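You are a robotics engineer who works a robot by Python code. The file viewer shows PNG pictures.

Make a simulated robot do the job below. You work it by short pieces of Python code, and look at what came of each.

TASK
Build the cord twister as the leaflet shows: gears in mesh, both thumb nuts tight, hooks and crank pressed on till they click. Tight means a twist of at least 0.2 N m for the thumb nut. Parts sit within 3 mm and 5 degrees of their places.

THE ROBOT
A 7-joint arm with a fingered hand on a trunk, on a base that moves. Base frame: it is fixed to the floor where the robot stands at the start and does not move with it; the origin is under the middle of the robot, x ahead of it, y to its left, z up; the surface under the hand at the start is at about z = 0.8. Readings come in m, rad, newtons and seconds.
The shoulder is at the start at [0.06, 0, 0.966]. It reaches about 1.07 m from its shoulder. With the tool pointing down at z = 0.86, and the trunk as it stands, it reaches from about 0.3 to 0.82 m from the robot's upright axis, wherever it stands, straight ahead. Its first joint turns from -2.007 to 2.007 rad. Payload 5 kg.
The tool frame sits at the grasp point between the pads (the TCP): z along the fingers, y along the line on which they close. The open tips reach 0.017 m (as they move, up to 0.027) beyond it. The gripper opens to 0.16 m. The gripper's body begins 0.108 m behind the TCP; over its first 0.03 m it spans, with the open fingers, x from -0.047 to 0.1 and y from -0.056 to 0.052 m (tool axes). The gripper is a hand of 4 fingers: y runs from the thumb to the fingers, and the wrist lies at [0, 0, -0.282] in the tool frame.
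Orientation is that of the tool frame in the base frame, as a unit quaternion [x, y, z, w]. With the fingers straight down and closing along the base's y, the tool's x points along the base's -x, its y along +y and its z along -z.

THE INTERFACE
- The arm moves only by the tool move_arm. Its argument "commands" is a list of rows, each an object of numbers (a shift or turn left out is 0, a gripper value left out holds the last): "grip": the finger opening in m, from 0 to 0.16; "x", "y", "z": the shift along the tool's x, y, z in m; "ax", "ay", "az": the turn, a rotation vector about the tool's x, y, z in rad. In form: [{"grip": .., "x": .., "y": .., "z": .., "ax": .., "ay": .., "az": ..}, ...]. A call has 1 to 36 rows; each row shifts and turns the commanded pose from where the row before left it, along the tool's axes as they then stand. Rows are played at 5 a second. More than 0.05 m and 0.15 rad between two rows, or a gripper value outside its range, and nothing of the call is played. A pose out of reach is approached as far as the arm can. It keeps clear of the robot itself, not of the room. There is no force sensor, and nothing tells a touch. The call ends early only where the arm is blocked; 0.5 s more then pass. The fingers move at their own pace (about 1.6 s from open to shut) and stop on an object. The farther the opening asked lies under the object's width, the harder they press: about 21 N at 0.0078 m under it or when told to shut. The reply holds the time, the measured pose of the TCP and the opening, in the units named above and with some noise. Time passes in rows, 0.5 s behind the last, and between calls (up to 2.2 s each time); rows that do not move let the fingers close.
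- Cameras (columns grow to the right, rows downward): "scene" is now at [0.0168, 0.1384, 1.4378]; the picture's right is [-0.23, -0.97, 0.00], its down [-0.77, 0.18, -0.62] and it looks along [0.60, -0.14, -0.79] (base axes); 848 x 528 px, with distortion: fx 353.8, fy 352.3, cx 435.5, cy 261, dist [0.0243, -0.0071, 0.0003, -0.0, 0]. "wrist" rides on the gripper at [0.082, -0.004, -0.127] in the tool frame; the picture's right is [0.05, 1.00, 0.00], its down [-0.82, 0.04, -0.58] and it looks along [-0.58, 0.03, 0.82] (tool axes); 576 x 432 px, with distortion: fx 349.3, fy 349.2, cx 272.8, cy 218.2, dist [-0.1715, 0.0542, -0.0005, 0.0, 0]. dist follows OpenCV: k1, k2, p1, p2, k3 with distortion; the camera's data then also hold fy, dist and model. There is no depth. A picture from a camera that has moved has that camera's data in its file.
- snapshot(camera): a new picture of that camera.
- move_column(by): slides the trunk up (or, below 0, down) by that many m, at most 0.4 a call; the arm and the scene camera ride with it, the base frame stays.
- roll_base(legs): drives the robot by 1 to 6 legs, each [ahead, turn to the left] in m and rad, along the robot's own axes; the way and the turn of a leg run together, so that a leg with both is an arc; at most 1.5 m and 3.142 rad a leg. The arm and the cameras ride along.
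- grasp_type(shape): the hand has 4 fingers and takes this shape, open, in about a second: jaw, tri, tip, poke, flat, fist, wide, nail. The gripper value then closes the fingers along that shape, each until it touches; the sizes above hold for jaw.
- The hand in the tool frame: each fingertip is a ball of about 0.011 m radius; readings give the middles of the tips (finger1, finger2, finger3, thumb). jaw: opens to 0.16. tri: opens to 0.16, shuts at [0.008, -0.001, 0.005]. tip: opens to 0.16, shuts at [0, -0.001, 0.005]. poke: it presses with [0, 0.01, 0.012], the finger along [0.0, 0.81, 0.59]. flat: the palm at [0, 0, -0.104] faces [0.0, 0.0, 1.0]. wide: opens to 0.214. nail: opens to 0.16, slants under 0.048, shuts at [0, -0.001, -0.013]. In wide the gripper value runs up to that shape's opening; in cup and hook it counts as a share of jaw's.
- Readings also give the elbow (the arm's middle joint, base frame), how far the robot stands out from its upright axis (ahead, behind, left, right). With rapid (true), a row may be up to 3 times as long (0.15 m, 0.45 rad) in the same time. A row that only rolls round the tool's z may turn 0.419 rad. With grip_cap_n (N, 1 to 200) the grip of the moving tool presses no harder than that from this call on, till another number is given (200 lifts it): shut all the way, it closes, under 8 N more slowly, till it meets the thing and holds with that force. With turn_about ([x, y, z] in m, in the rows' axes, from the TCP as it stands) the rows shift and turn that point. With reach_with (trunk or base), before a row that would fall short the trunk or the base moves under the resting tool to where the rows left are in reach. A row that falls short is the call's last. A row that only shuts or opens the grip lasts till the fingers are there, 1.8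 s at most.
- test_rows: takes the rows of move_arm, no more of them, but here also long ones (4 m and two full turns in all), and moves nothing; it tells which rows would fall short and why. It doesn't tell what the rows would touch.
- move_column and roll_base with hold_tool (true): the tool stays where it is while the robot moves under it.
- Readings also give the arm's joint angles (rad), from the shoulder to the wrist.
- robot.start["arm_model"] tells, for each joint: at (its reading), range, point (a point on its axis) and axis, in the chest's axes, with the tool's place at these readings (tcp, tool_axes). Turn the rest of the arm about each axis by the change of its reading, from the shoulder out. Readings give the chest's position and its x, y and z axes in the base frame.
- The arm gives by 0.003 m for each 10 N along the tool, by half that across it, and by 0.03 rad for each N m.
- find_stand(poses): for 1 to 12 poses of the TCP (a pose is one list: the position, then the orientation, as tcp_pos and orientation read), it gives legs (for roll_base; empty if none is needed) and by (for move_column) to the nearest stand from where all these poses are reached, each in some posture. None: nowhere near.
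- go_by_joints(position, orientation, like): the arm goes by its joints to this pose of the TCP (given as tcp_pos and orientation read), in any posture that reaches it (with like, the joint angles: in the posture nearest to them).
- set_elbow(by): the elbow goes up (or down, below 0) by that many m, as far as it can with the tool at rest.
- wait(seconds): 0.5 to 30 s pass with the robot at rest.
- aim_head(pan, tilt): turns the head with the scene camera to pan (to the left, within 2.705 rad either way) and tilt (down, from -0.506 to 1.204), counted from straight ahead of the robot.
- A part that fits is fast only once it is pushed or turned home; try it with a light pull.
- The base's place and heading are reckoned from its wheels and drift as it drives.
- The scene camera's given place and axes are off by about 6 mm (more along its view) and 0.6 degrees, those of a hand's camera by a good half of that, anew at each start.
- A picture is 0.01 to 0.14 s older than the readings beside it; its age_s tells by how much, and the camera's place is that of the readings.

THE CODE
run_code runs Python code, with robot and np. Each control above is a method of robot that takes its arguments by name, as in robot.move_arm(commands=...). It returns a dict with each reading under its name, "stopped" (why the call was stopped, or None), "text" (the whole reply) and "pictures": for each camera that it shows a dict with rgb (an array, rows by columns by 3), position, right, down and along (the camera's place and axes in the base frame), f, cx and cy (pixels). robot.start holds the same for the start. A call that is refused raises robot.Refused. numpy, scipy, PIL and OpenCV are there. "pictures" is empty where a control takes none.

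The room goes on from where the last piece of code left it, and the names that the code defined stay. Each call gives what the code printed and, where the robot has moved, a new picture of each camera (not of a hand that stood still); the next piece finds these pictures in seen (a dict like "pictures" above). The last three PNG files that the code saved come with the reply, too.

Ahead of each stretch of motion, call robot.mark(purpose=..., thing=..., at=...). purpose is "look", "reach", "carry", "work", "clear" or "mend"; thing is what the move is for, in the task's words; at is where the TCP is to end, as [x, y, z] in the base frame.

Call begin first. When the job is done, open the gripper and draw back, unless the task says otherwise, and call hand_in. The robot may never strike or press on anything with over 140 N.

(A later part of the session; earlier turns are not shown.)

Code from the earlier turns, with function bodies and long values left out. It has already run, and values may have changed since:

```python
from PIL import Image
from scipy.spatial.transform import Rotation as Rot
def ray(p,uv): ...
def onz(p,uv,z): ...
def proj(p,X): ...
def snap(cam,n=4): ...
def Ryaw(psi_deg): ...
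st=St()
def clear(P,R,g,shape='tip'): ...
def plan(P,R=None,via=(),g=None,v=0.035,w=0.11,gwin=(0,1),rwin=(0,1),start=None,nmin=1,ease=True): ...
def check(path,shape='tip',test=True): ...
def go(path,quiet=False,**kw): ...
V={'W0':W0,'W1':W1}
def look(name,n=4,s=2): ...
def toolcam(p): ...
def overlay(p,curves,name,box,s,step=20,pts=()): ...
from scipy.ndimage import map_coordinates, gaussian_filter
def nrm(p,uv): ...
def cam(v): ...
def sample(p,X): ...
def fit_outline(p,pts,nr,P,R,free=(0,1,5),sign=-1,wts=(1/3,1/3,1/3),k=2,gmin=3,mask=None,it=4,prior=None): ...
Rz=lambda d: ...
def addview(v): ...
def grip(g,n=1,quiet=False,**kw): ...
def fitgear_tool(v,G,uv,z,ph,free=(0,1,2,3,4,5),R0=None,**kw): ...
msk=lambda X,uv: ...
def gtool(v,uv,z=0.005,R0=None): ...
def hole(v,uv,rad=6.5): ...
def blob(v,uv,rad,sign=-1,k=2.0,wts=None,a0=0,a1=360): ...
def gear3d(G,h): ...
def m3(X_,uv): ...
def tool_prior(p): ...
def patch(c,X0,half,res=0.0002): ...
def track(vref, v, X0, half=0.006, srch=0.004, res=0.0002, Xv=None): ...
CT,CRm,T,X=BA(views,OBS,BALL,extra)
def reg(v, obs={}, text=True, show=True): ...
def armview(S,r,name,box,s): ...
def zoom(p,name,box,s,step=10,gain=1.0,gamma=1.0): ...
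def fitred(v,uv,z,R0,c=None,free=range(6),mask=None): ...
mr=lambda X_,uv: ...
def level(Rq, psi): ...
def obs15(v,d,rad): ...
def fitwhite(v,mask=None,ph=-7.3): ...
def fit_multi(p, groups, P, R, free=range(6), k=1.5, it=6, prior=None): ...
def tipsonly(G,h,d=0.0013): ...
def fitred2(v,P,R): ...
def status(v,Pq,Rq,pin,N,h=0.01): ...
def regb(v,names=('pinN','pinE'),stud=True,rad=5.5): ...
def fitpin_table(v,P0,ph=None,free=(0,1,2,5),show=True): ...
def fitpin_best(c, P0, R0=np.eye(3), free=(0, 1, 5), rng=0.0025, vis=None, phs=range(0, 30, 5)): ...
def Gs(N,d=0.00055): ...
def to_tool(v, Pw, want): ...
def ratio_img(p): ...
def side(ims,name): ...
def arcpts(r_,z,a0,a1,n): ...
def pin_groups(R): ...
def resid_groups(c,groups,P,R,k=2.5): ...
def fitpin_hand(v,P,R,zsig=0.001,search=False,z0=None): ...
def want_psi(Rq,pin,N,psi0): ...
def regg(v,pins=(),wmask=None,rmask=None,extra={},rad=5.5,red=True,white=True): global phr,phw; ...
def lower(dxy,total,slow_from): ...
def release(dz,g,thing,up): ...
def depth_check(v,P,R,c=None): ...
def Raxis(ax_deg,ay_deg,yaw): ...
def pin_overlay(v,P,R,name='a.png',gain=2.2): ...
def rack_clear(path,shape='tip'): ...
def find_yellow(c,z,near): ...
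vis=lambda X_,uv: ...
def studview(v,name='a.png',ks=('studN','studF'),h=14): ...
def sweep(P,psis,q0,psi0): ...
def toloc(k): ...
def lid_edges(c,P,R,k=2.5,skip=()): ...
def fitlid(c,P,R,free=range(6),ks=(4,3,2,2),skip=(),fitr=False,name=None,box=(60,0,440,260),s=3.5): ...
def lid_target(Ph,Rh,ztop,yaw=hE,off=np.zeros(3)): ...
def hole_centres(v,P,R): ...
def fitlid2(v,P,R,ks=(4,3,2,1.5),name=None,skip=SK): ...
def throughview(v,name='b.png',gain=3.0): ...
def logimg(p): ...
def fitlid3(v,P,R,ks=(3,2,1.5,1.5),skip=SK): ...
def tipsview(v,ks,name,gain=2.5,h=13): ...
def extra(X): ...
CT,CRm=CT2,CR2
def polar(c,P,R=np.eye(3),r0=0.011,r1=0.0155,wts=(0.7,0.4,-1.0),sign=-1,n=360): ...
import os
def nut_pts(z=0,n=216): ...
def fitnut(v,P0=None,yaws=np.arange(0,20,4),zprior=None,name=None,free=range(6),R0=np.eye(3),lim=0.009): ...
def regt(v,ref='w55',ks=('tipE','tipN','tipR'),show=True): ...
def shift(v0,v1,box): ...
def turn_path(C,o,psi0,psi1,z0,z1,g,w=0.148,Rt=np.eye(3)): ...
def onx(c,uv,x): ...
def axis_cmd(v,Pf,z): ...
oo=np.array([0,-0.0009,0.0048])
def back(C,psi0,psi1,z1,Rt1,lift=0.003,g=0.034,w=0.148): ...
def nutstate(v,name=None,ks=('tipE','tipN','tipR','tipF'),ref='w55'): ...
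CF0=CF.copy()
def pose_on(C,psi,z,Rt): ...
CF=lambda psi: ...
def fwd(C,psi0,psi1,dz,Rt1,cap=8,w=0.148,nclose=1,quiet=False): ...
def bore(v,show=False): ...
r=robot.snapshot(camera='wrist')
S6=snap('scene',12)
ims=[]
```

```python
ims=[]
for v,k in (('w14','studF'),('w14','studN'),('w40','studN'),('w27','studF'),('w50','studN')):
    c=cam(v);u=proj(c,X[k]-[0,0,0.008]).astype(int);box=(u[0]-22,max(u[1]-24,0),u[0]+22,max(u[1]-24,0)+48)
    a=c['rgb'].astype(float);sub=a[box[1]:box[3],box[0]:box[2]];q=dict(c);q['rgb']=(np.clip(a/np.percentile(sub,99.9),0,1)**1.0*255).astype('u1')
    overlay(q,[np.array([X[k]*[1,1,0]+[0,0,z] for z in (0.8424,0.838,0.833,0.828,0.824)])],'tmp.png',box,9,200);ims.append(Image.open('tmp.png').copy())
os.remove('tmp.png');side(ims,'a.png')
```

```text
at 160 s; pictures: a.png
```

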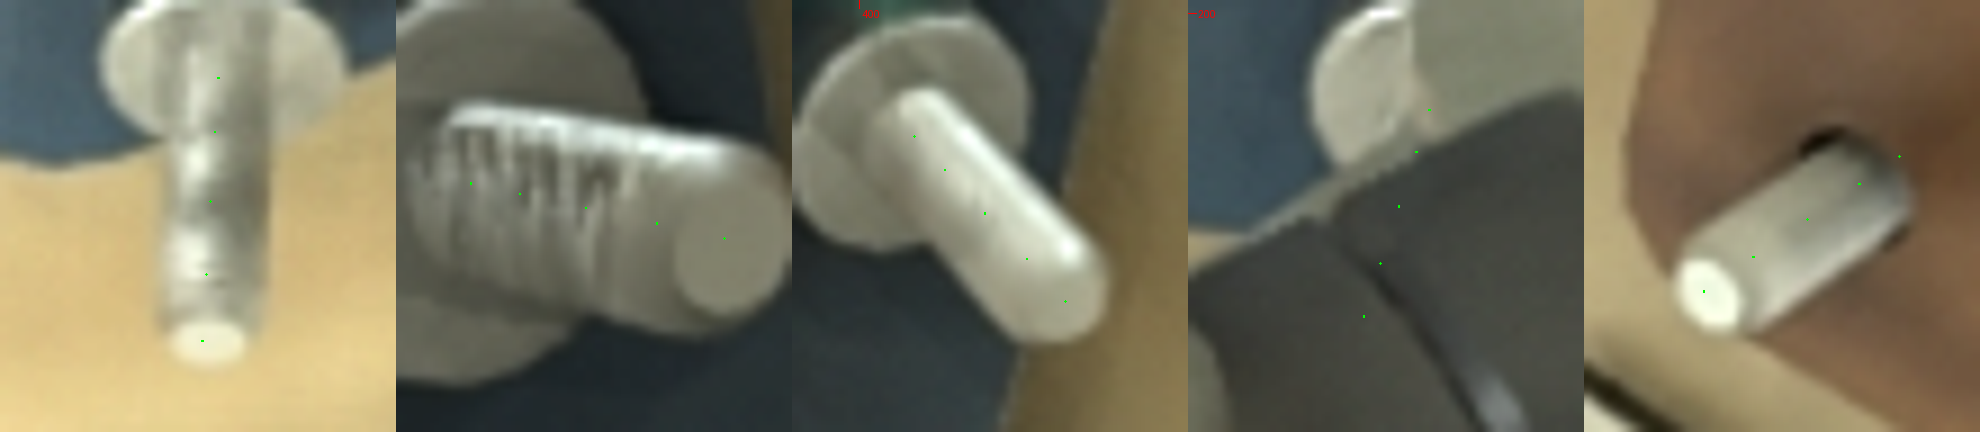

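```python
Ry8=Rot.from_euler('y',8,degrees=True).as_matrix()
print('camera side check',(Ryaw(-170)@Ry8)@CT,(Ryaw(-170))@CT)
Ry8=Rot.from_euler('y',-8,degrees=True).as_matrix() if (Ryaw(-170)@Ry8@CT)[0]>(Ryaw(-170)@CT)[0] else Ry8
for th in (-50,-54,-56,-58,-60,-70,-80,-100,-137): print(th,np.round(clear(pose_on(CF0,th-90,0.85,Ry8)[0],Ryaw(th-90)@Ry8,0.034),4))
Pe,Re=pose_on(CF0,-148,0.851,Ry8)
pa=[(st.P,st.R,0.036)]
pb=plan(Pe+[0,0,0.012],Re,via=[st.P+[0,0,0.06],(0.63,0.115,0.90),(0.63,0.115,0.90),Pe+[0,0,0.055]],g=0.036,rwin=(0.15,0.85),w=0.14,start=pa[-1])
check(pb)
for p,r_,g in pb: print(np.round(p,3),np.round(clear(p,r_,g),3))
check(pb+[(*pose_on(CF0,ps,0.85,Ry8),0.03) for ps in range(-148,-230,-8)],test=False)
```

```text
camera side check [0.0627 0.0113 0.1354] [0.0806 0.0144 0.1252]
-50 [0.1027 0.0007]
-54 [0.1014 0.0075]
-56 [0.1008 0.0111]
-58 [0.1002 0.0148]
-60 [0.0997 0.0172]
-70 [0.0977 0.0138]
-80 [0.0968 0.0124]
-100 [0.0984 0.0154]
-137 [0.1121 0.0399]
rows 32 min clear leaf,wall,arm,-ikerr [ 0.0536 -0.0012  0.0871 -0.    ] q end [-0.4   0.85 -0.35  1.4   0.17  0.97  0.66] q7 range [-1.44  0.66]
every row is in reach
fingertips at the last pose, as now bent (base frame): [[0.809, 0.066, 0.864], [0.742, 0.117, 0.858], [0.757, 0.036, 0.854], [0.719, 0.153, 0.859]]
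[0.731 0.134 0.852] [0.108 0.01 ]
[0.731 0.134 0.854] [0.106 0.01 ]
[0.73  0.134 0.858] [0.104 0.011]
[0.729 0.134 0.861] [0.101 0.012]
[0.728 0.134 0.865] [0.098 0.013]
[0.726 0.133 0.869] [0.094 0.016]
[0.723 0.133 0.874] [0.089 0.017]
[0.719 0.132 0.878] [0.086 0.01 ]
[0.714 0.131 0.881] [0.083 0.005]
[0.709 0.13  0.885] [0.081 0.001]
[0.704 0.129 0.888] [ 0.08  -0.001]
[0.698 0.128 0.891] [ 0.08  -0.001]
[0.692 0.127 0.893] [0.081 0.001]
[0.686 0.126 0.895] [0.073 0.006]
[0.679 0.124 0.897] [0.065 0.014]
[0.672 0.123 0.899] [0.057 0.023]
[0.67  0.122 0.899] [0.054 0.023]
[0.677 0.123 0.898] [0.06  0.016]
[0.683 0.125 0.897] [0.066 0.012]
[0.69  0.126 0.895] [0.072 0.01 ]
[0.696 0.127 0.894] [0.078 0.01 ]
[0.702 0.128 0.892] [0.084 0.012]
[0.708 0.129 0.889] [0.09  0.015]
[0.713 0.13  0.887] [0.094 0.02 ]
[0.718 0.131 0.884] [0.098 0.026]
[0.722 0.131 0.881] [0.101 0.024]
[0.725 0.132 0.878] [0.103 0.021]
[0.728 0.132 0.874] [0.105 0.018]
[0.729 0.133 0.871] [0.106 0.016]
[0.73  0.133 0.868] [0.107 0.015]
[0.731 0.133 0.865] [0.106 0.015]
[0.731 0.133 0.863] [0.106 0.015]
rows 43 min clear leaf,wall,arm,-ikerr [ 0.0536 -0.0012  0.0764 -0.    ] q end [-0.71  1.04 -0.79  1.32  0.36  1.15  1.96] q7 range [-1.44  1.96]
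at 160 s; pictures: scene, wrist
```

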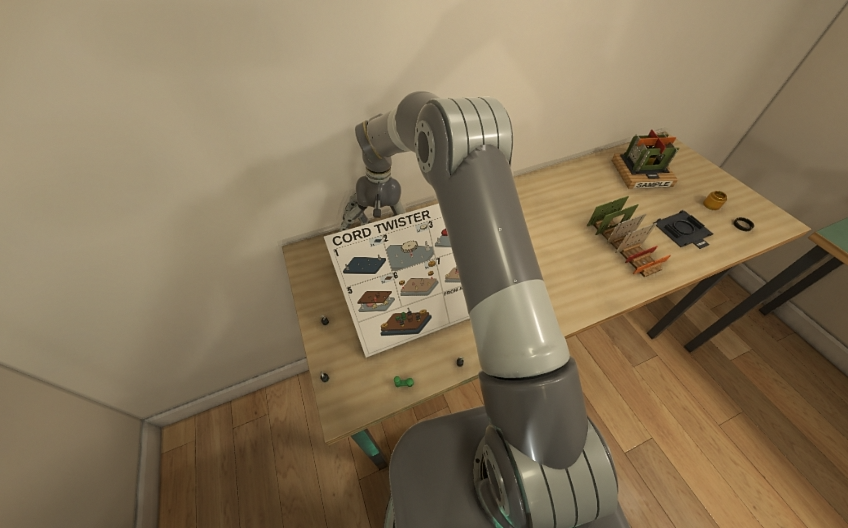

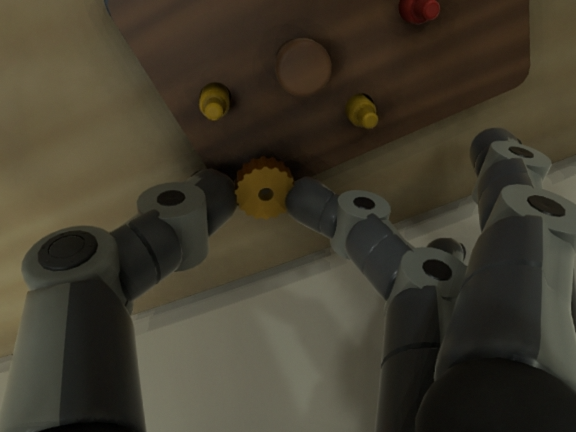

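```python
pb=plan(Pe+[0,0,0.010],Re,via=[st.P+[0,0,0.06],(0.62,0.115,0.895),(0.62,0.115,0.895),Pe+[0,0,0.055]],g=0.036,rwin=(0.24,0.86),w=0.145,start=pa[-1])
check(pb,test=False)
cl=min(min(clear(*p)) for p in pb);print(cl)
if cl>0.008:
    robot.mark(purpose='mend',thing='thumb nut',at=[float(x) for x in Pe])
    go(pa+pb,grip_cap_n=200)
    look('w66',4,2)
```

```text
rows 35 min clear leaf,wall,arm,-ikerr [ 0.0484  0.0078  0.082  -0.    ] q end [-0.4   0.86 -0.35  1.4   0.17  0.97  0.66] q7 range [-1.44  0.66]
0.007839461177370345
at 160 s; pictures: none, as the robot has not moved
```

```python
pb=plan(Pe+[0,0,0.010],Re,via=[st.P+[-0.01,0,0.06],(0.61,0.113,0.895),(0.62,0.115,0.895),Pe+[0,0,0.055]],g=0.036,rwin=(0.24,0.86),w=0.145,start=pa[-1])
check(pb,test=False)
cl=min(min(clear(*p)) for p in pb);print(cl,[np.round(p[0],3).tolist() for p in pb[:9]])
if cl>0.008:
    robot.mark(purpose='mend',thing='thumb nut',at=[float(x) for x in Pe])
    go(pa+pb,grip_cap_n=200)
    look('w66',4,2)
```

```text
rows 35 min clear leaf,wall,arm,-ikerr [ 0.044   0.0099  0.0791 -0.    ] q end [-0.4   0.86 -0.35  1.4   0.18  0.97  0.66] q7 range [-1.44  0.66]
0.009924911091425915 [[0.731, 0.134, 0.851], [0.73, 0.134, 0.854], [0.729, 0.134, 0.857], [0.727, 0.134, 0.86], [0.725, 0.134, 0.864], [0.723, 0.133, 0.868], [0.719, 0.133, 0.871], [0.716, 0.132, 0.875], [0.711, 0.131, 0.878]]
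t 168.1 cmd [0.7309 0.1329 0.861 ] err mm [ 0.2 -0.8  0.1] rot err [ 0.0039 -0.0008  0.0002] open 0.0363 q [-0.4, 0.86, -0.358, 1.396, 0.183, 0.972, 0.648] chest [0.0002, -0.0, 1.1162]
at 168 s; pictures: scene, wrist, w66.png
```

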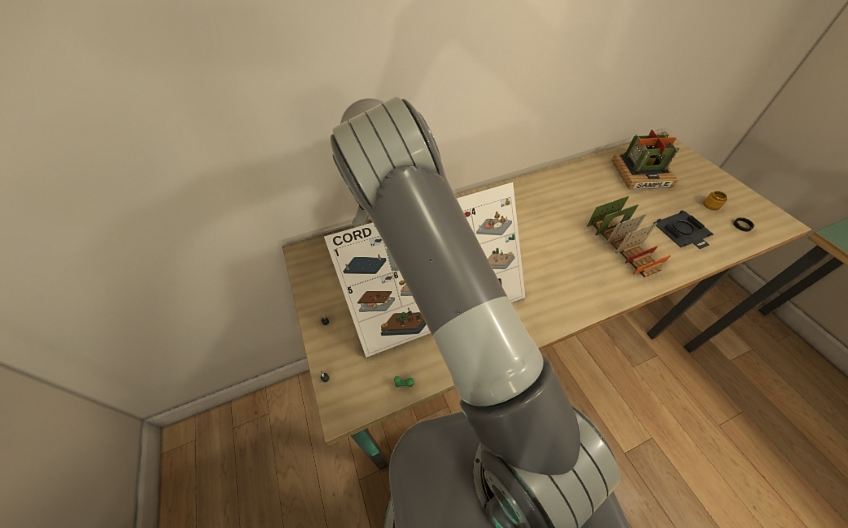

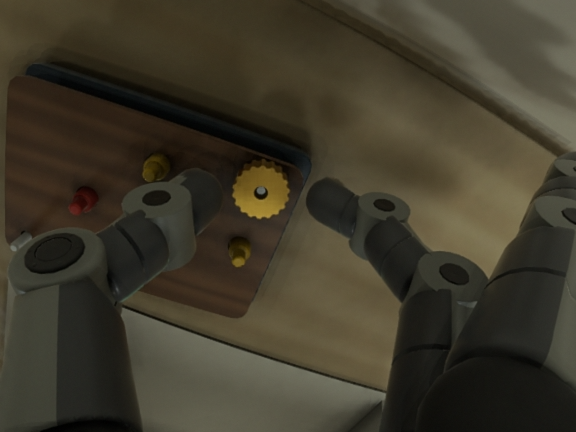

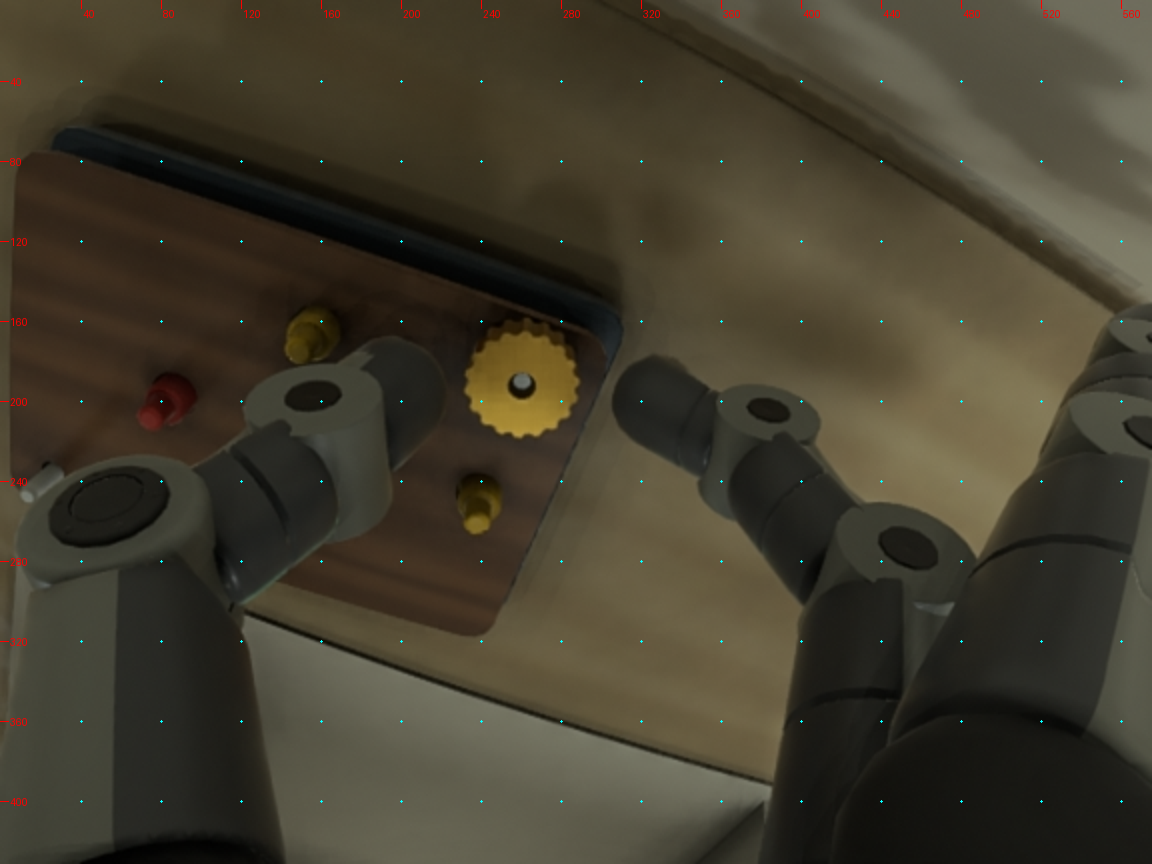

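```python
def nutstate(v,name=None,ks=('tipE','tipN','tipR','tipF'),ref='w55',z=0.008,doreg=True):
    if doreg: regt(v,ref,ks)
    else: addview(v)
    c=toolcam(V[v]);Rc_=V[v]['cmd'][1];dn=Rc_.T@np.array([0,0,-1.])
    u=hole(v,proj(c,oo+dn*(z-oo[2])));R0=Raxis(*np.degrees(dn[:2]),0)
    P,R=fitnut(v,P0=onz(c,u,z),R0=R0,name=name);Rw=T[v][1]@R
    print('  world top',np.round((T[v][0]+T[v][1]@P)*1e3,2),'cmd frame',np.round((V[v]['cmd'][0]+Rc_@P)*1e3,2),'lobe heading',round(np.degrees(np.arctan2(Rw[1,0],Rw[0,0]))%20,1),'tips',V[v]['r']['fingertips'])
    return P,R
addview('w66');tipsview('w66',['tipE','tipF','tipR','studN'],'b.png',gain=2.5)
nutstate('w66','a.png',z=0.0175,doreg=False);
```

```text
tipE [238.1 261. ]
tipF [148.7 174. ]
tipR [ 73.9 208.4]
studN [ 12.6 247. ]
w66 P [-3.97 -1.95 17.43] axis deg [-8.   0.3] yaw 1.9 {'n': [75, 70, 36, 53], 'rms': 0.19, 'bias': array([0.14, 0.33, 0.19, 0.17])}
  world top [729.52 133.03 843.31] cmd frame [728.61 133.74 843.19] lobe heading 10.1 tips [[0.0296, 0.1252, -0.0142], [0.0, 0.0292, 0.0053], [-0.0302, 0.125, -0.0156], [0.0002, -0.0311, 0.0044]]
at 168 s; pictures: b.png, a.png
```

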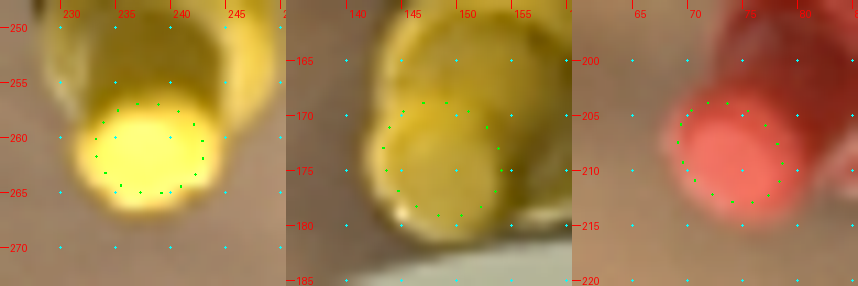

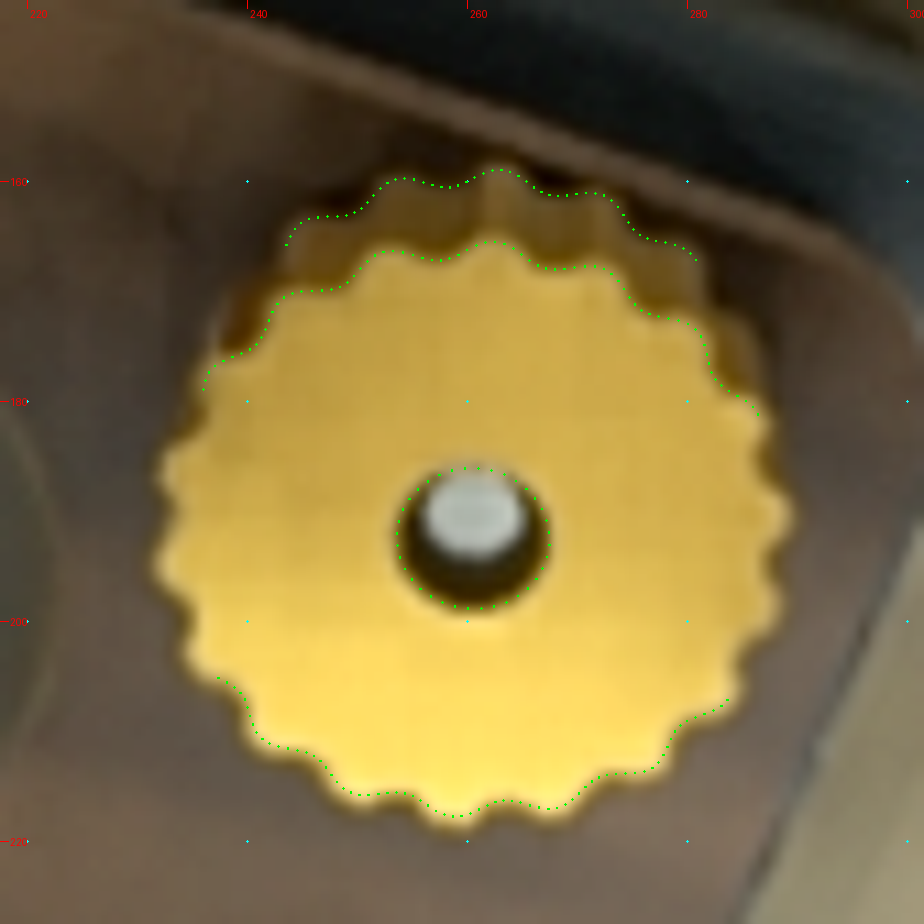

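```python
def bore2(v,show=False):
    c=cam(v);a=V[v]['rgb'].astype(float);ct=toolcam(V[v]);Rc_=V[v]['cmd'][1];dn=Rc_.T@np.array([0,0,-1.])
    zz=max(0.004,V[v]['cmd'][0][2]-NZ[0]);u=hole(v,proj(ct,oo+dn*(zz-oo[2])))
    yy,xx=np.mgrid[-9:9.01:0.1,-9:9.01:0.1];im=np.stack([map_coordinates(a[...,k],[u[1]+yy,u[0]+xx],order=3) for k in range(3)],-1)
    b=im[...,2]-0.3*im[...,0];m=(xx/7.2)**2+(yy/6.6)**2<1;hi=np.percentile(b[m],90);lo=np.percentile(b[m],10);w=np.clip((b-lo)/(hi-lo)-0.3,0,0.4)*m
    cx,cy=(w*xx).sum()/w.sum(),(w*yy).sum()/w.sum();d=ray(c,u)[0];dist=np.linalg.norm(CT-oo-dn*(zz-oo[2]));sn=np.hypot(d[0],d[1])
    if show: return Image.fromarray((np.clip(im/np.percentile(im,99),0,1)*255).astype('u1')).resize((271,271))
    return np.round([cx,cy],2),'tip below top mm',round(-cy*dist/349/sn*1e3,2)
NZ=[0.8448]
print(bore2('w66'))
CB=np.array([0.7292,0.1341,0])
robot.mark(purpose='work',thing='thumb nut',at=[0.7292,0.1341,0.848])
go([(*pose_on(CB,ps,z,Ry8),0.034) for ps,z in ((-147.5,0.857),(-147,0.853),(-146.5,0.8505),(-146,0.8492))],quiet=True)
fwd(CB,-146,-228,0.0008,Ry8,cap=8)
look('w67',4,0);nutstate('w67','a.png',z=0.004,doreg=False);print(bore2('w67'))
```

```text
(array([ 0.17, -2.1 ]), 'tip below top mm', np.float64(2.55))
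t 172.9 cmd [0.7281 0.134  0.8484] err mm [1.7 0.4 0.5] rot err [ 0.0025 -0.0019 -0.005 ] open 0.0231 q [-0.709, 1.047, -0.799, 1.325, 0.365, 1.147, 1.957] chest [0.0001, -0.0, 1.1162]
w67 P [-1.07 -0.46  5.72] axis deg [-8.3  0. ] yaw 4.8 {'n': [62, 68, 36, 53], 'rms': 0.16, 'bias': array([0.14, 0.31, 0.2 , 0.21])}
  world top [730.42 134.75 842.74] cmd frame [728.25 134.5  842.59] lobe heading 7.0 tips [[0.0306, 0.0956, 0.0042], [0.0005, 0.0206, 0.0063], [-0.0294, 0.0939, 0.0046], [0.0004, -0.0242, 0.0038]]
(array([ 0.19, -2.29]), 'tip below top mm', np.float64(2.43))
at 173 s; pictures: scene, wrist, a.png
```

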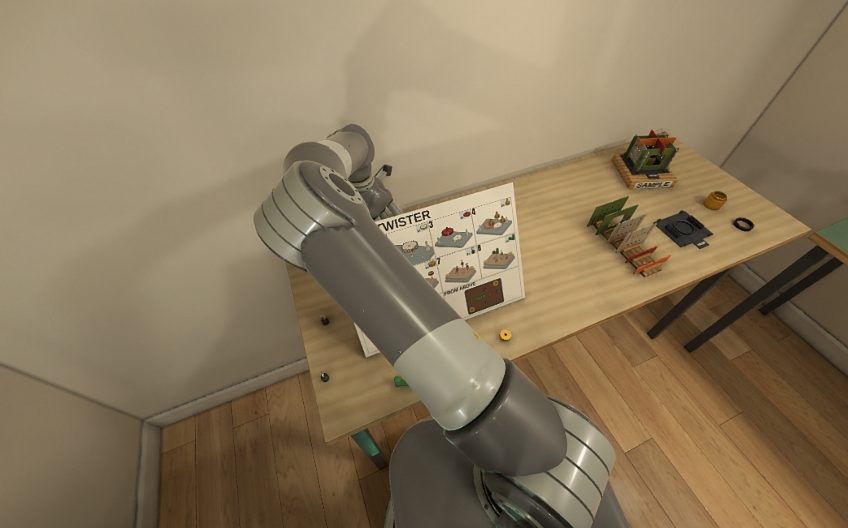

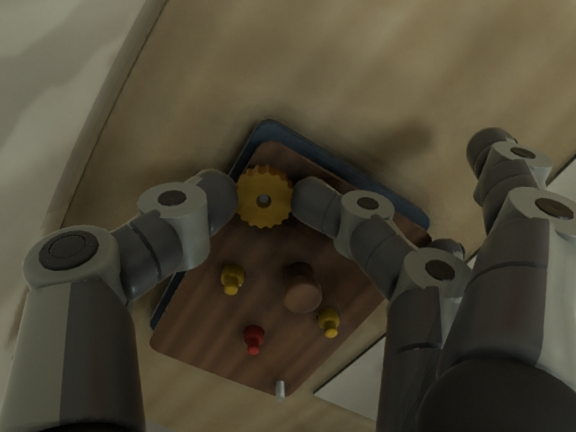

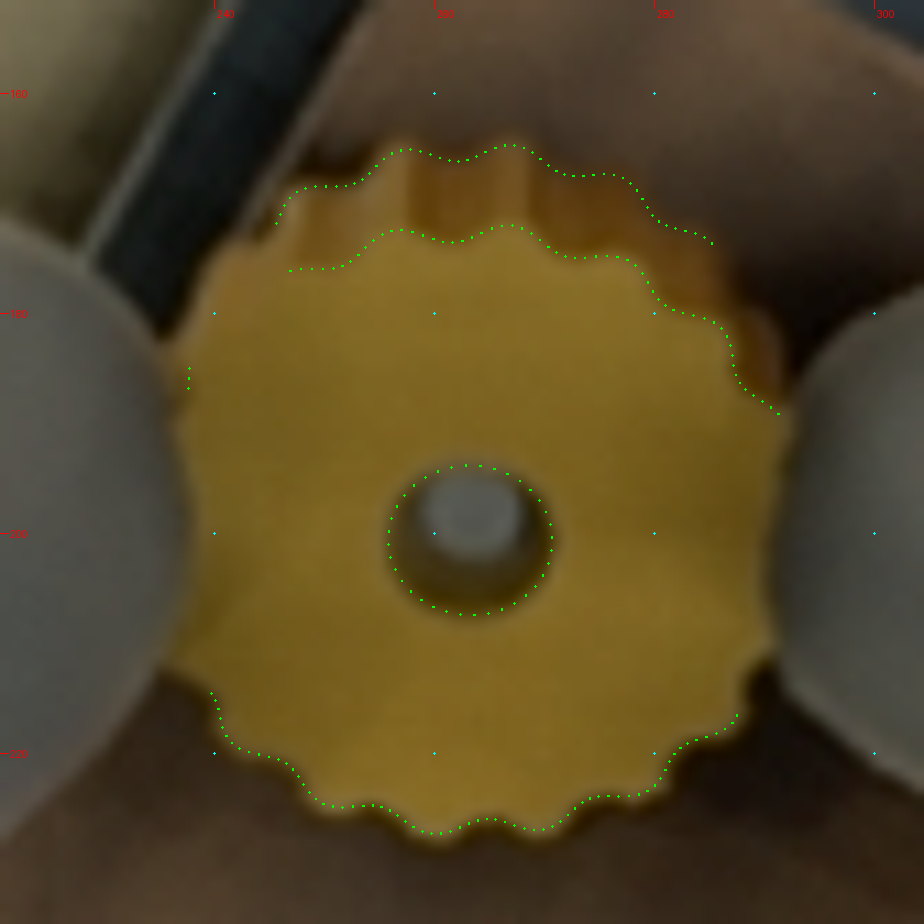

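```python
def cyc(C,psi_now,psi0,psi1,z,dz,Rt1,cap,nm,zt=0.005):
    back(C,psi_now,psi0,z,Rt1,lift=0.001)
    fwd(C,psi0,psi1,dz,Rt1,cap=cap)
    look(nm,4,0);nutstate(nm,'a.png',z=zt,doreg=False);print(bore2(nm))
cyc(CB,-228,-146,-220,0.8492,0.0014,Ry8,8,'w68')
cyc(CB,-220,-146,-228,0.8490,0.0014,Ry8,8,'w69')
side([bore2(v,1) for v in ('w66','w67','w68','w69')],'b.png')
```

```text
t 179.3 cmd [0.7281 0.1338 0.8478] err mm [1.7 0.2 0.9] rot err [ 0.0014 -0.0015 -0.0017] open 0.0229 q [-0.698, 1.025, -0.77, 1.351, 0.367, 1.103, 1.824] chest [0.0001, -0.0, 1.1162]
w68 P [-1.37 -0.59  5.78] axis deg [-7.9 -0.4] yaw 0.5 {'n': [59, 70, 36, 52], 'rms': 0.24, 'bias': array([0.22, 0.25, 0.11, 0.2 ])}
  world top [730.02 134.56 842.98] cmd frame [728.07 134.64 841.88] lobe heading 19.5 tips [[0.03, 0.1044, -0.0001], [-0.0004, 0.0214, 0.0054], [-0.0293, 0.106, 0.0007], [0.0004, -0.0241, 0.0045]]
(array([-0.35, -2.11]), 'tip below top mm', np.float64(2.24))
t 185.7 cmd [0.7281 0.134  0.8476] err mm [2.2 0.7 2.2] rot err [-0.0002 -0.0027 -0.0024] open 0.0222 q [-0.71, 1.045, -0.801, 1.33, 0.367, 1.143, 1.955] chest [0.0001, -0.0, 1.1162]
w69 P [-1.34 -0.91  6.31] axis deg [-8.4 -0.4] yaw 15.2 {'n': [56, 68, 36, 53], 'rms': 0.17, 'bias': array([0.13, 0.34, 0.2 , 0.19])}
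  world top [729.95 134.69 843.21] cmd frame [728.46 134.94 841.17] lobe heading 16.9 tips [[0.0305, 0.0956, 0.0038], [-0.0002, 0.0207, 0.0059], [-0.0303, 0.0951, 0.0036], [-0.0003, -0.0242, 0.0042]]
(array([ 0.04, -2.11]), 'tip below top mm', np.float64(2.25))
at 186 s; pictures: scene, wrist, a.png, b.png
```

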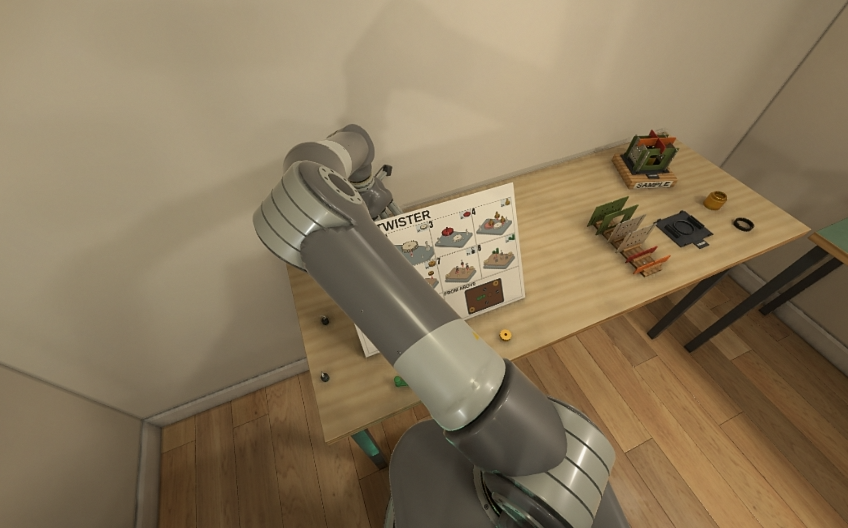

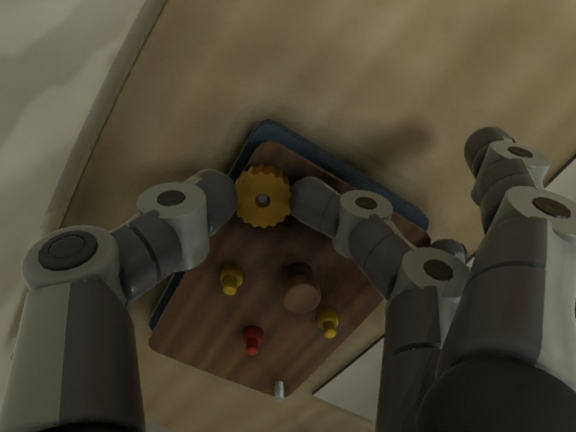

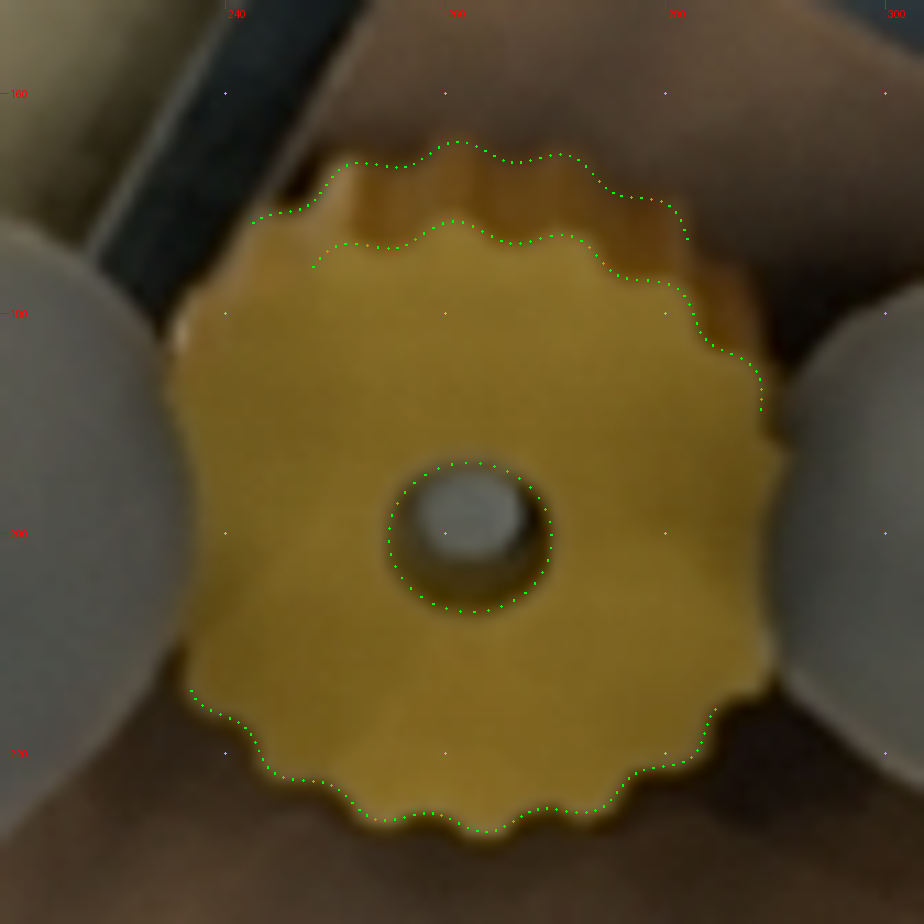

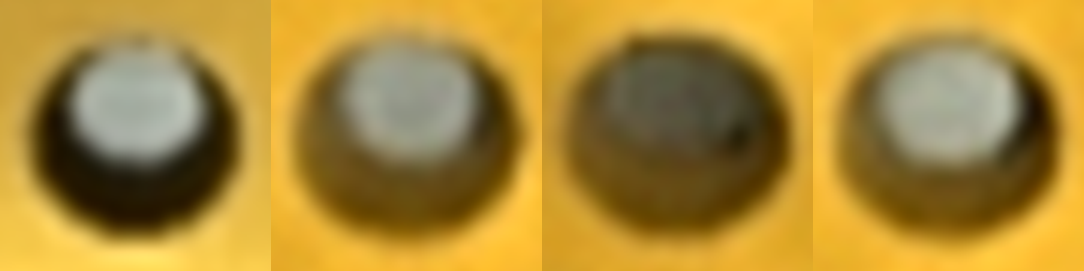

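```python
back(CB,-228,-146,0.8485,Ry8,lift=0.001)
look('w70',4,0);nutstate('w70',z=0.005,doreg=False);print(bore2('w70'))
fwd(CB,-146,-154,0.0003,Ry8,cap=8)
look('w71',4,0);nutstate('w71',z=0.005,doreg=False);print(bore2('w71'))
go([(*pose_on(CB,-162,st.P[2]-0.0001,Ry8),0.016)])
look('w72',4,0);nutstate('w72','a.png',z=0.005,doreg=False);print(bore2('w72'))
```

```text
w70 P [-0.87 -1.54  6.65] axis deg [-7.7 -0.1] yaw 17.4 {'n': [76, 69, 36, 53], 'rms': 0.18, 'bias': array([0.16, 0.31, 0.15, 0.13])}
  world top [730.19 132.78 843.88] cmd frame [728.34 134.29 841.8 ] lobe heading 16.8 tips [[0.0302, 0.1255, -0.015], [0.0003, 0.0279, 0.0064], [-0.0305, 0.1246, -0.0154], [0.0003, -0.0296, 0.004]]
(array([ 0.13, -1.87]), 'tip below top mm', np.float64(2.0))
t 190.7 cmd [0.729  0.133  0.8482] err mm [-0.2 -0.6  1.8] rot err [ 0.0027  0.0006 -0.0026] open 0.0232 q [-0.435, 0.88, -0.398, 1.408, 0.229, 0.946, 0.744] chest [0.0, -0.0, 1.1162]
w71 P [-0.95 -0.94  6.5 ] axis deg [-8.   0.4] yaw 13.7 {'n': [74, 68, 36, 52], 'rms': 0.17, 'bias': array([0.11, 0.38, 0.15, 0.19])}
  world top [729.14 133.7  842.27] cmd frame [728.54 133.83 841.63] lobe heading 12.1 tips [[0.0308, 0.1057, -0.0013], [-0.0003, 0.0205, 0.0055], [-0.0299, 0.108, -0.0016], [0.0004, -0.0234, 0.0043]]
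(array([ 0.13, -1.83]), 'tip below top mm', np.float64(1.96))
t 191.3 cmd [0.7288 0.133  0.8481] err mm [-0.1 -0.4  2.1] rot err [0.0021 0.0001 0.0021] open 0.0225 q [-0.471, 0.887, -0.443, 1.415, 0.251, 0.942, 0.873] chest [0.0, 0.0002, 1.1162]
w72 P [-1.04 -0.81  6.69] axis deg [-8.2 -0. ] yaw 12.8 {'n': [75, 68, 36, 52], 'rms': 0.17, 'bias': array([0.07, 0.39, 0.18, 0.22])}
  world top [729.55 133.21 843.44] cmd frame [728.49 133.78 841.33] lobe heading 5.3 tips [[0.03, 0.0989, 0.003], [-0.0003, 0.0205, 0.0055], [-0.0294, 0.097, 0.0046], [0.0004, -0.0234, 0.0043]]
(array([ 0.01, -1.83]), 'tip below top mm', np.float64(1.96))
at 191 s; pictures: scene, wrist, a.png
```

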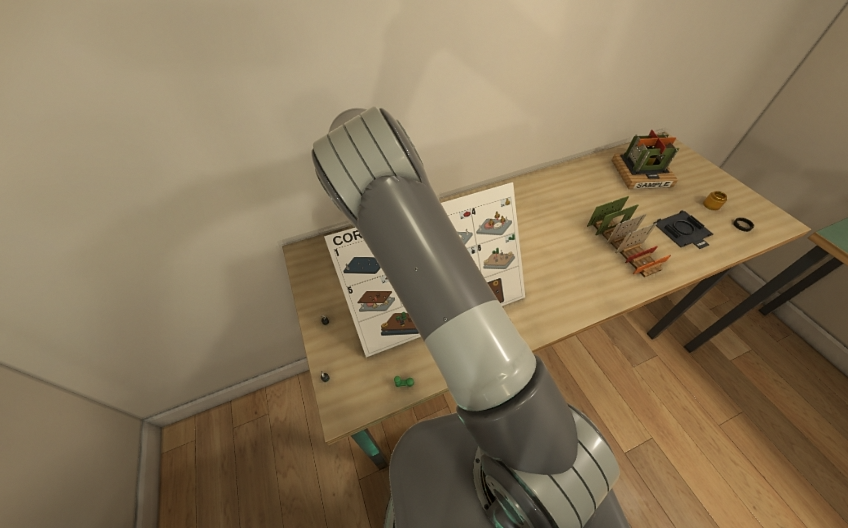

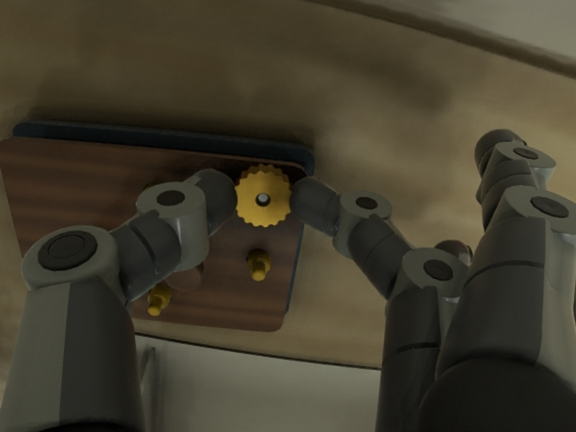

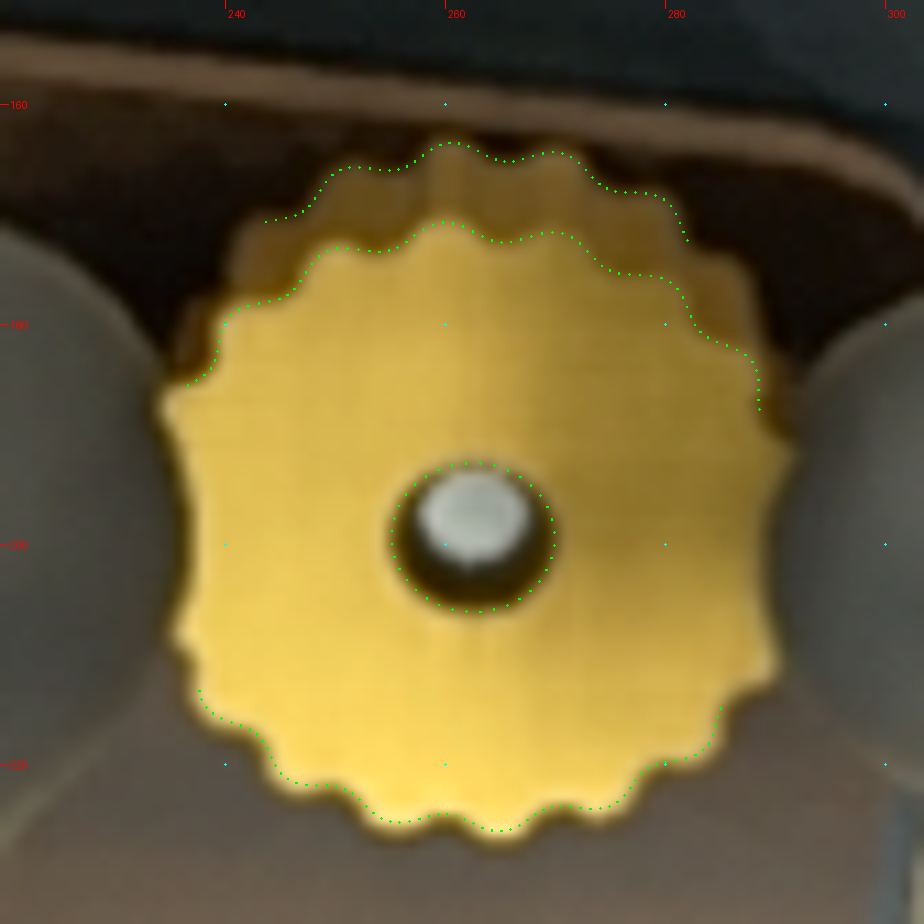

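```python
CB=np.array([0.7290,0.1341,0])
n=8;go([(*pose_on(CB,-162+(-228+162)*i/n,min(0.8496,0.8481+0.0008*i),Ry8),0.016) for i in range(1,n+1)])
look('w73',4,0);nutstate('w73',z=0.005,doreg=False);print(bore2('w73'))
cyc(CB,-228,-146,-222,0.8497,0.0001,Ry8,8,'w74',0.007)
cyc(CB,-222,-146,-228,0.8497,0.0001,Ry8,8,'w75',0.007)
cyc(CB,-228,-146,-222,0.8497,0.0001,Ry8,8,'w76',0.007)
side([bore2(v,1) for v in ('w69','w73','w74','w75','w76')],'b.png')
```

```text
t 193.2 cmd [0.7279 0.134  0.8496] err mm [ 2.6 -0.3  0.4] rot err [-0.002  -0.0019 -0.0026] open 0.0219 q [-0.714, 1.049, -0.812, 1.328, 0.374, 1.15, 1.948] chest [0.0002, 0.0003, 1.1162]
w73 P [-1.72 -0.98  7.62] axis deg [-8.3 -0.1] yaw 9.9 {'n': [60, 68, 36, 50], 'rms': 0.2, 'bias': array([0.13, 0.35, 0.23, 0.17])}
  world top [730.88 134.35 842.01] cmd frame [728.19 135.13 841.82] lobe heading 2.1 tips [[0.0295, 0.0984, 0.0026], [-0.0003, 0.0205, 0.0055], [-0.0307, 0.0953, 0.0048], [0.0004, -0.0234, 0.0043]]
(array([ 0.2 , -1.91]), 'tip below top mm', np.float64(2.07))
t 199.5 cmd [0.7279 0.1339 0.8496] err mm [1.3 0.1 1.1] rot err [-0.0013 -0.0036 -0.0011] open 0.0237 q [-0.696, 1.023, -0.771, 1.347, 0.36, 1.112, 1.861] chest [0.0001, 0.0001, 1.1162]
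w74 P [-2.01 -1.16  8.43] axis deg [-8.1 -0.5] yaw 10.3 {'n': [54, 68, 36, 51], 'rms': 0.17, 'bias': array([0.23, 0.3 , 0.18, 0.14])}
  world top [729.84 134.39 841.86] cmd frame [728.07 135.29 840.98] lobe heading 7.8 tips [[0.0299, 0.0933, 0.004], [0.0002, 0.0201, 0.0052], [-0.0296, 0.0951, 0.0057], [0.0002, -0.0237, 0.0042]]
(array([-0.04, -1.87]), 'tip below top mm', np.float64(2.02))
t 206.0 cmd [0.7279 0.134  0.8496] err mm [ 2.2 -0.7  0.9] rot err [ 0.0049 -0.0005  0.0022] open 0.0237 q [-0.71, 1.044, -0.805, 1.33, 0.374, 1.148, 1.943] chest [0.0002, 0.0003, 1.1159]
w75 P [-2.16 -1.12  8.38] axis deg [-8.   0.2] yaw 16.8 {'n': [54, 69, 36, 53], 'rms': 0.23, 'bias': array([0.18, 0.35, 0.18, 0.18])}
  world top [730.45 134.32 842.05] cmd frame [728.07 135.47 841.  ] lobe heading 15.4 tips [[0.0299, 0.095, 0.0035], [-0.0008, 0.0204, 0.0057], [-0.0295, 0.0938, 0.0052], [-0.0005, -0.0241, 0.0045]]
(array([-0.02, -1.71]), 'tip below top mm', np.float64(1.83))
t 212.5 cmd [0.7279 0.1339 0.8496] err mm [ 0.7 -0.4 -0.2] rot err [ 0.0046  0.0006 -0.001 ] open 0.0238 q [-0.705, 1.031, -0.791, 1.347, 0.38, 1.122, 1.84] chest [-0.0003, 0.0013, 1.116]
w76 P [-1.39 -1.06  8.94] axis deg [-7.7 -0.5] yaw 18.3 {'n': [60, 70, 36, 53], 'rms': 0.19, 'bias': array([0.21, 0.26, 0.18, 0.17])}
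  world top [729.06 134.29 840.71] cmd frame [728.52 134.75 840.55] lobe heading 19.8 tips [[0.0296, 0.0944, 0.0041], [0.0009, 0.0194, 0.0043], [-0.0299, 0.0938, 0.0037], [-0.0002, -0.0245, 0.0039]]
(array([ 0.08, -1.72]), 'tip below top mm', np.float64(1.87))
at 212 s; pictures: scene, wrist, a.png, b.png
```

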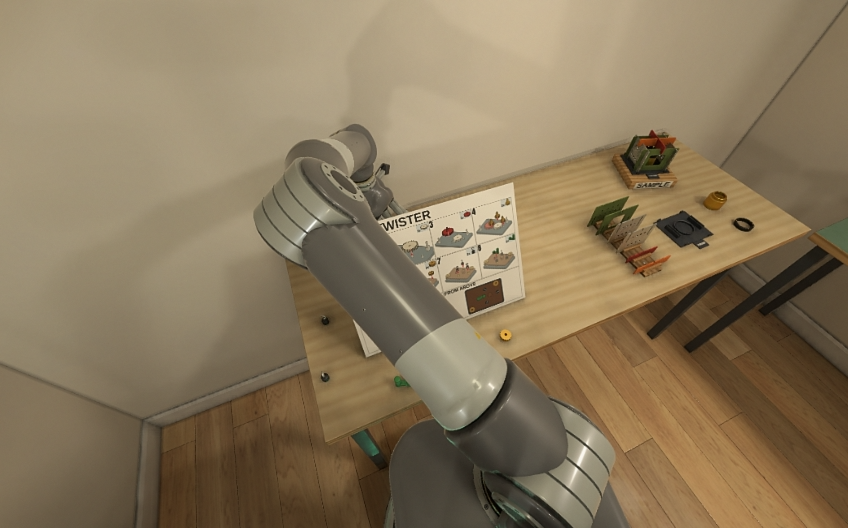

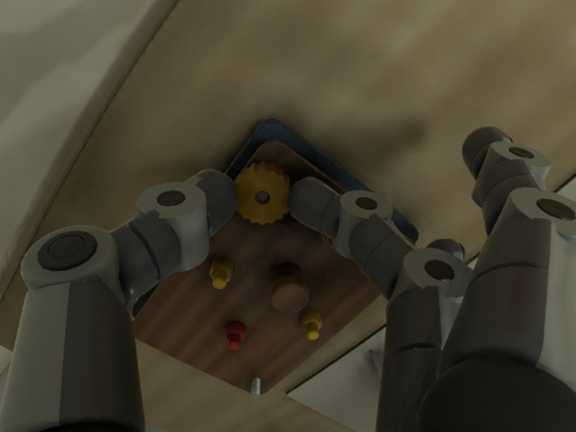

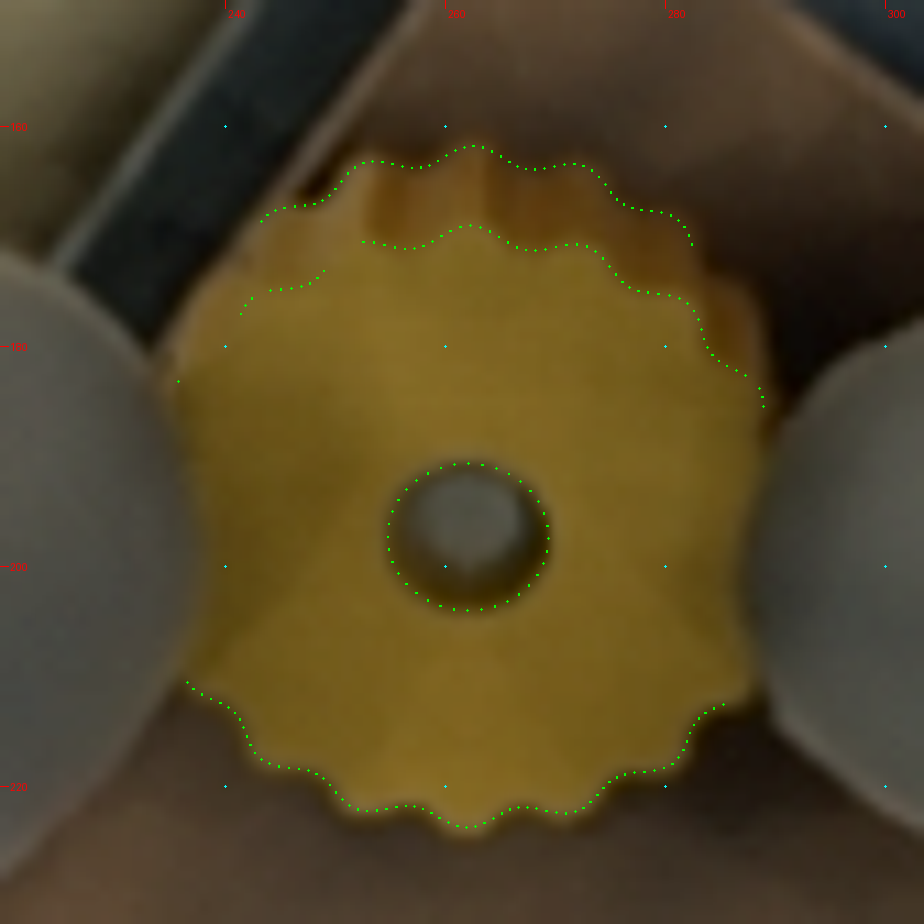

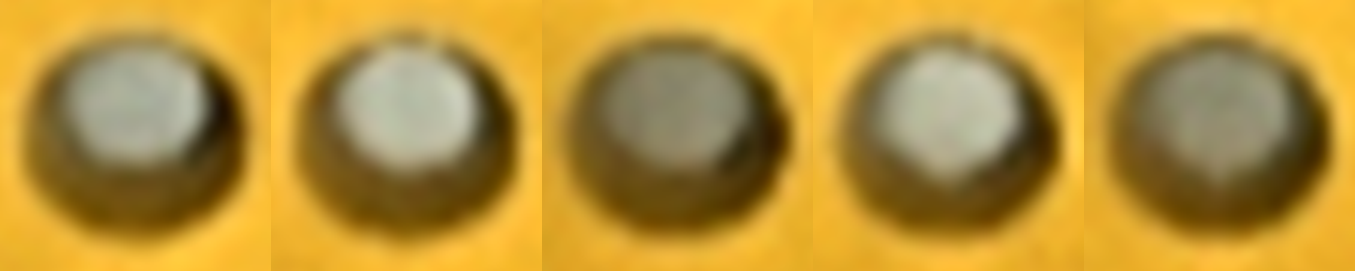

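```python
CB=np.array([0.7287,0.1346,0])
HD=[19.8];vn=[76]
def run(nst,C,psi_now,psi0,psi1,z,Rt1,cap,zt=0.008,stop=9):
    for i in range(nst):
        back(C,psi_now,psi0,z,Rt1,lift=0.001);fwd(C,psi0,psi1,0.0,Rt1,cap=cap,quiet=True);psi_now=psi1
        vn[0]+=1;nm='w%d'%vn[0];look(nm,4,0)
        import io,contextlib
        with contextlib.redirect_stdout(io.StringIO()): P,R=nutstate(nm,'a.png',z=zt,doreg=False)
        Rw=T[nm][1]@R;h=np.degrees(np.arctan2(Rw[1,0],Rw[0,0]))%20;slip=(h-HD[-1]-(psi1-psi0)+3)%20-3;HD.append(h)
        r=st.r;print(nm,'t',r['t'],'in hand',np.round(P*1e3,1),'heading',round(h,1),'slip mod 20',round(slip,1),bore2(nm)[2],'err',np.round((np.array(r['tcp_pos'])-st.P)*1e3,1),'rotz',round(Rot.from_matrix(Rot.from_quat(r['orientation']).as_matrix()@st.R.T).as_rotvec()[2],4),'tips',r['fingertips'][1],r['fingertips'][3])
        if slip>stop: break
run(4,CB,-222,-146,-223,0.8495,Ry8,8)
side([bore2('w%d'%k,1) for k in range(76,vn[0]+1)],'b.png')
```

```text
w77 t 218.8 in hand [-1.6 -1.2  9.3] heading 8.0 slip mod 20 5.2 1.55 err [ 2.3 -0.4  1.9] rotz -0.0072 tips [0.0003, 0.0195, 0.0068] [0.0005, -0.0241, 0.0039]
w78 t 225.6 in hand [-1.7 -1.4  9.5] heading 11.0 slip mod 20 0.0 1.39 err [ 1.4 -1.3  1.3] rotz 0.0039 tips [0.0003, 0.0211, 0.0057] [0.0, -0.0236, 0.0039]
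w79 t 232.3 in hand [-1.5 -1.3  9.2] heading 19.5 slip mod 20 5.4 1.26 err [ 1.2 -0.6  1. ] rotz -0.0052 tips [0.0005, 0.0201, 0.0058] [-0.0009, -0.024, 0.0043]
w80 t 239.1 in hand [-1.8 -1.5 10.4] heading 1.9 slip mod 20 -0.5 0.94 err [ 1.2 -1.1  2.3] rotz 0.0014 tips [-0.0002, 0.02, 0.0058] [-0.0005, -0.024, 0.0046]
at 239 s; pictures: scene, wrist, a.png, b.png
```

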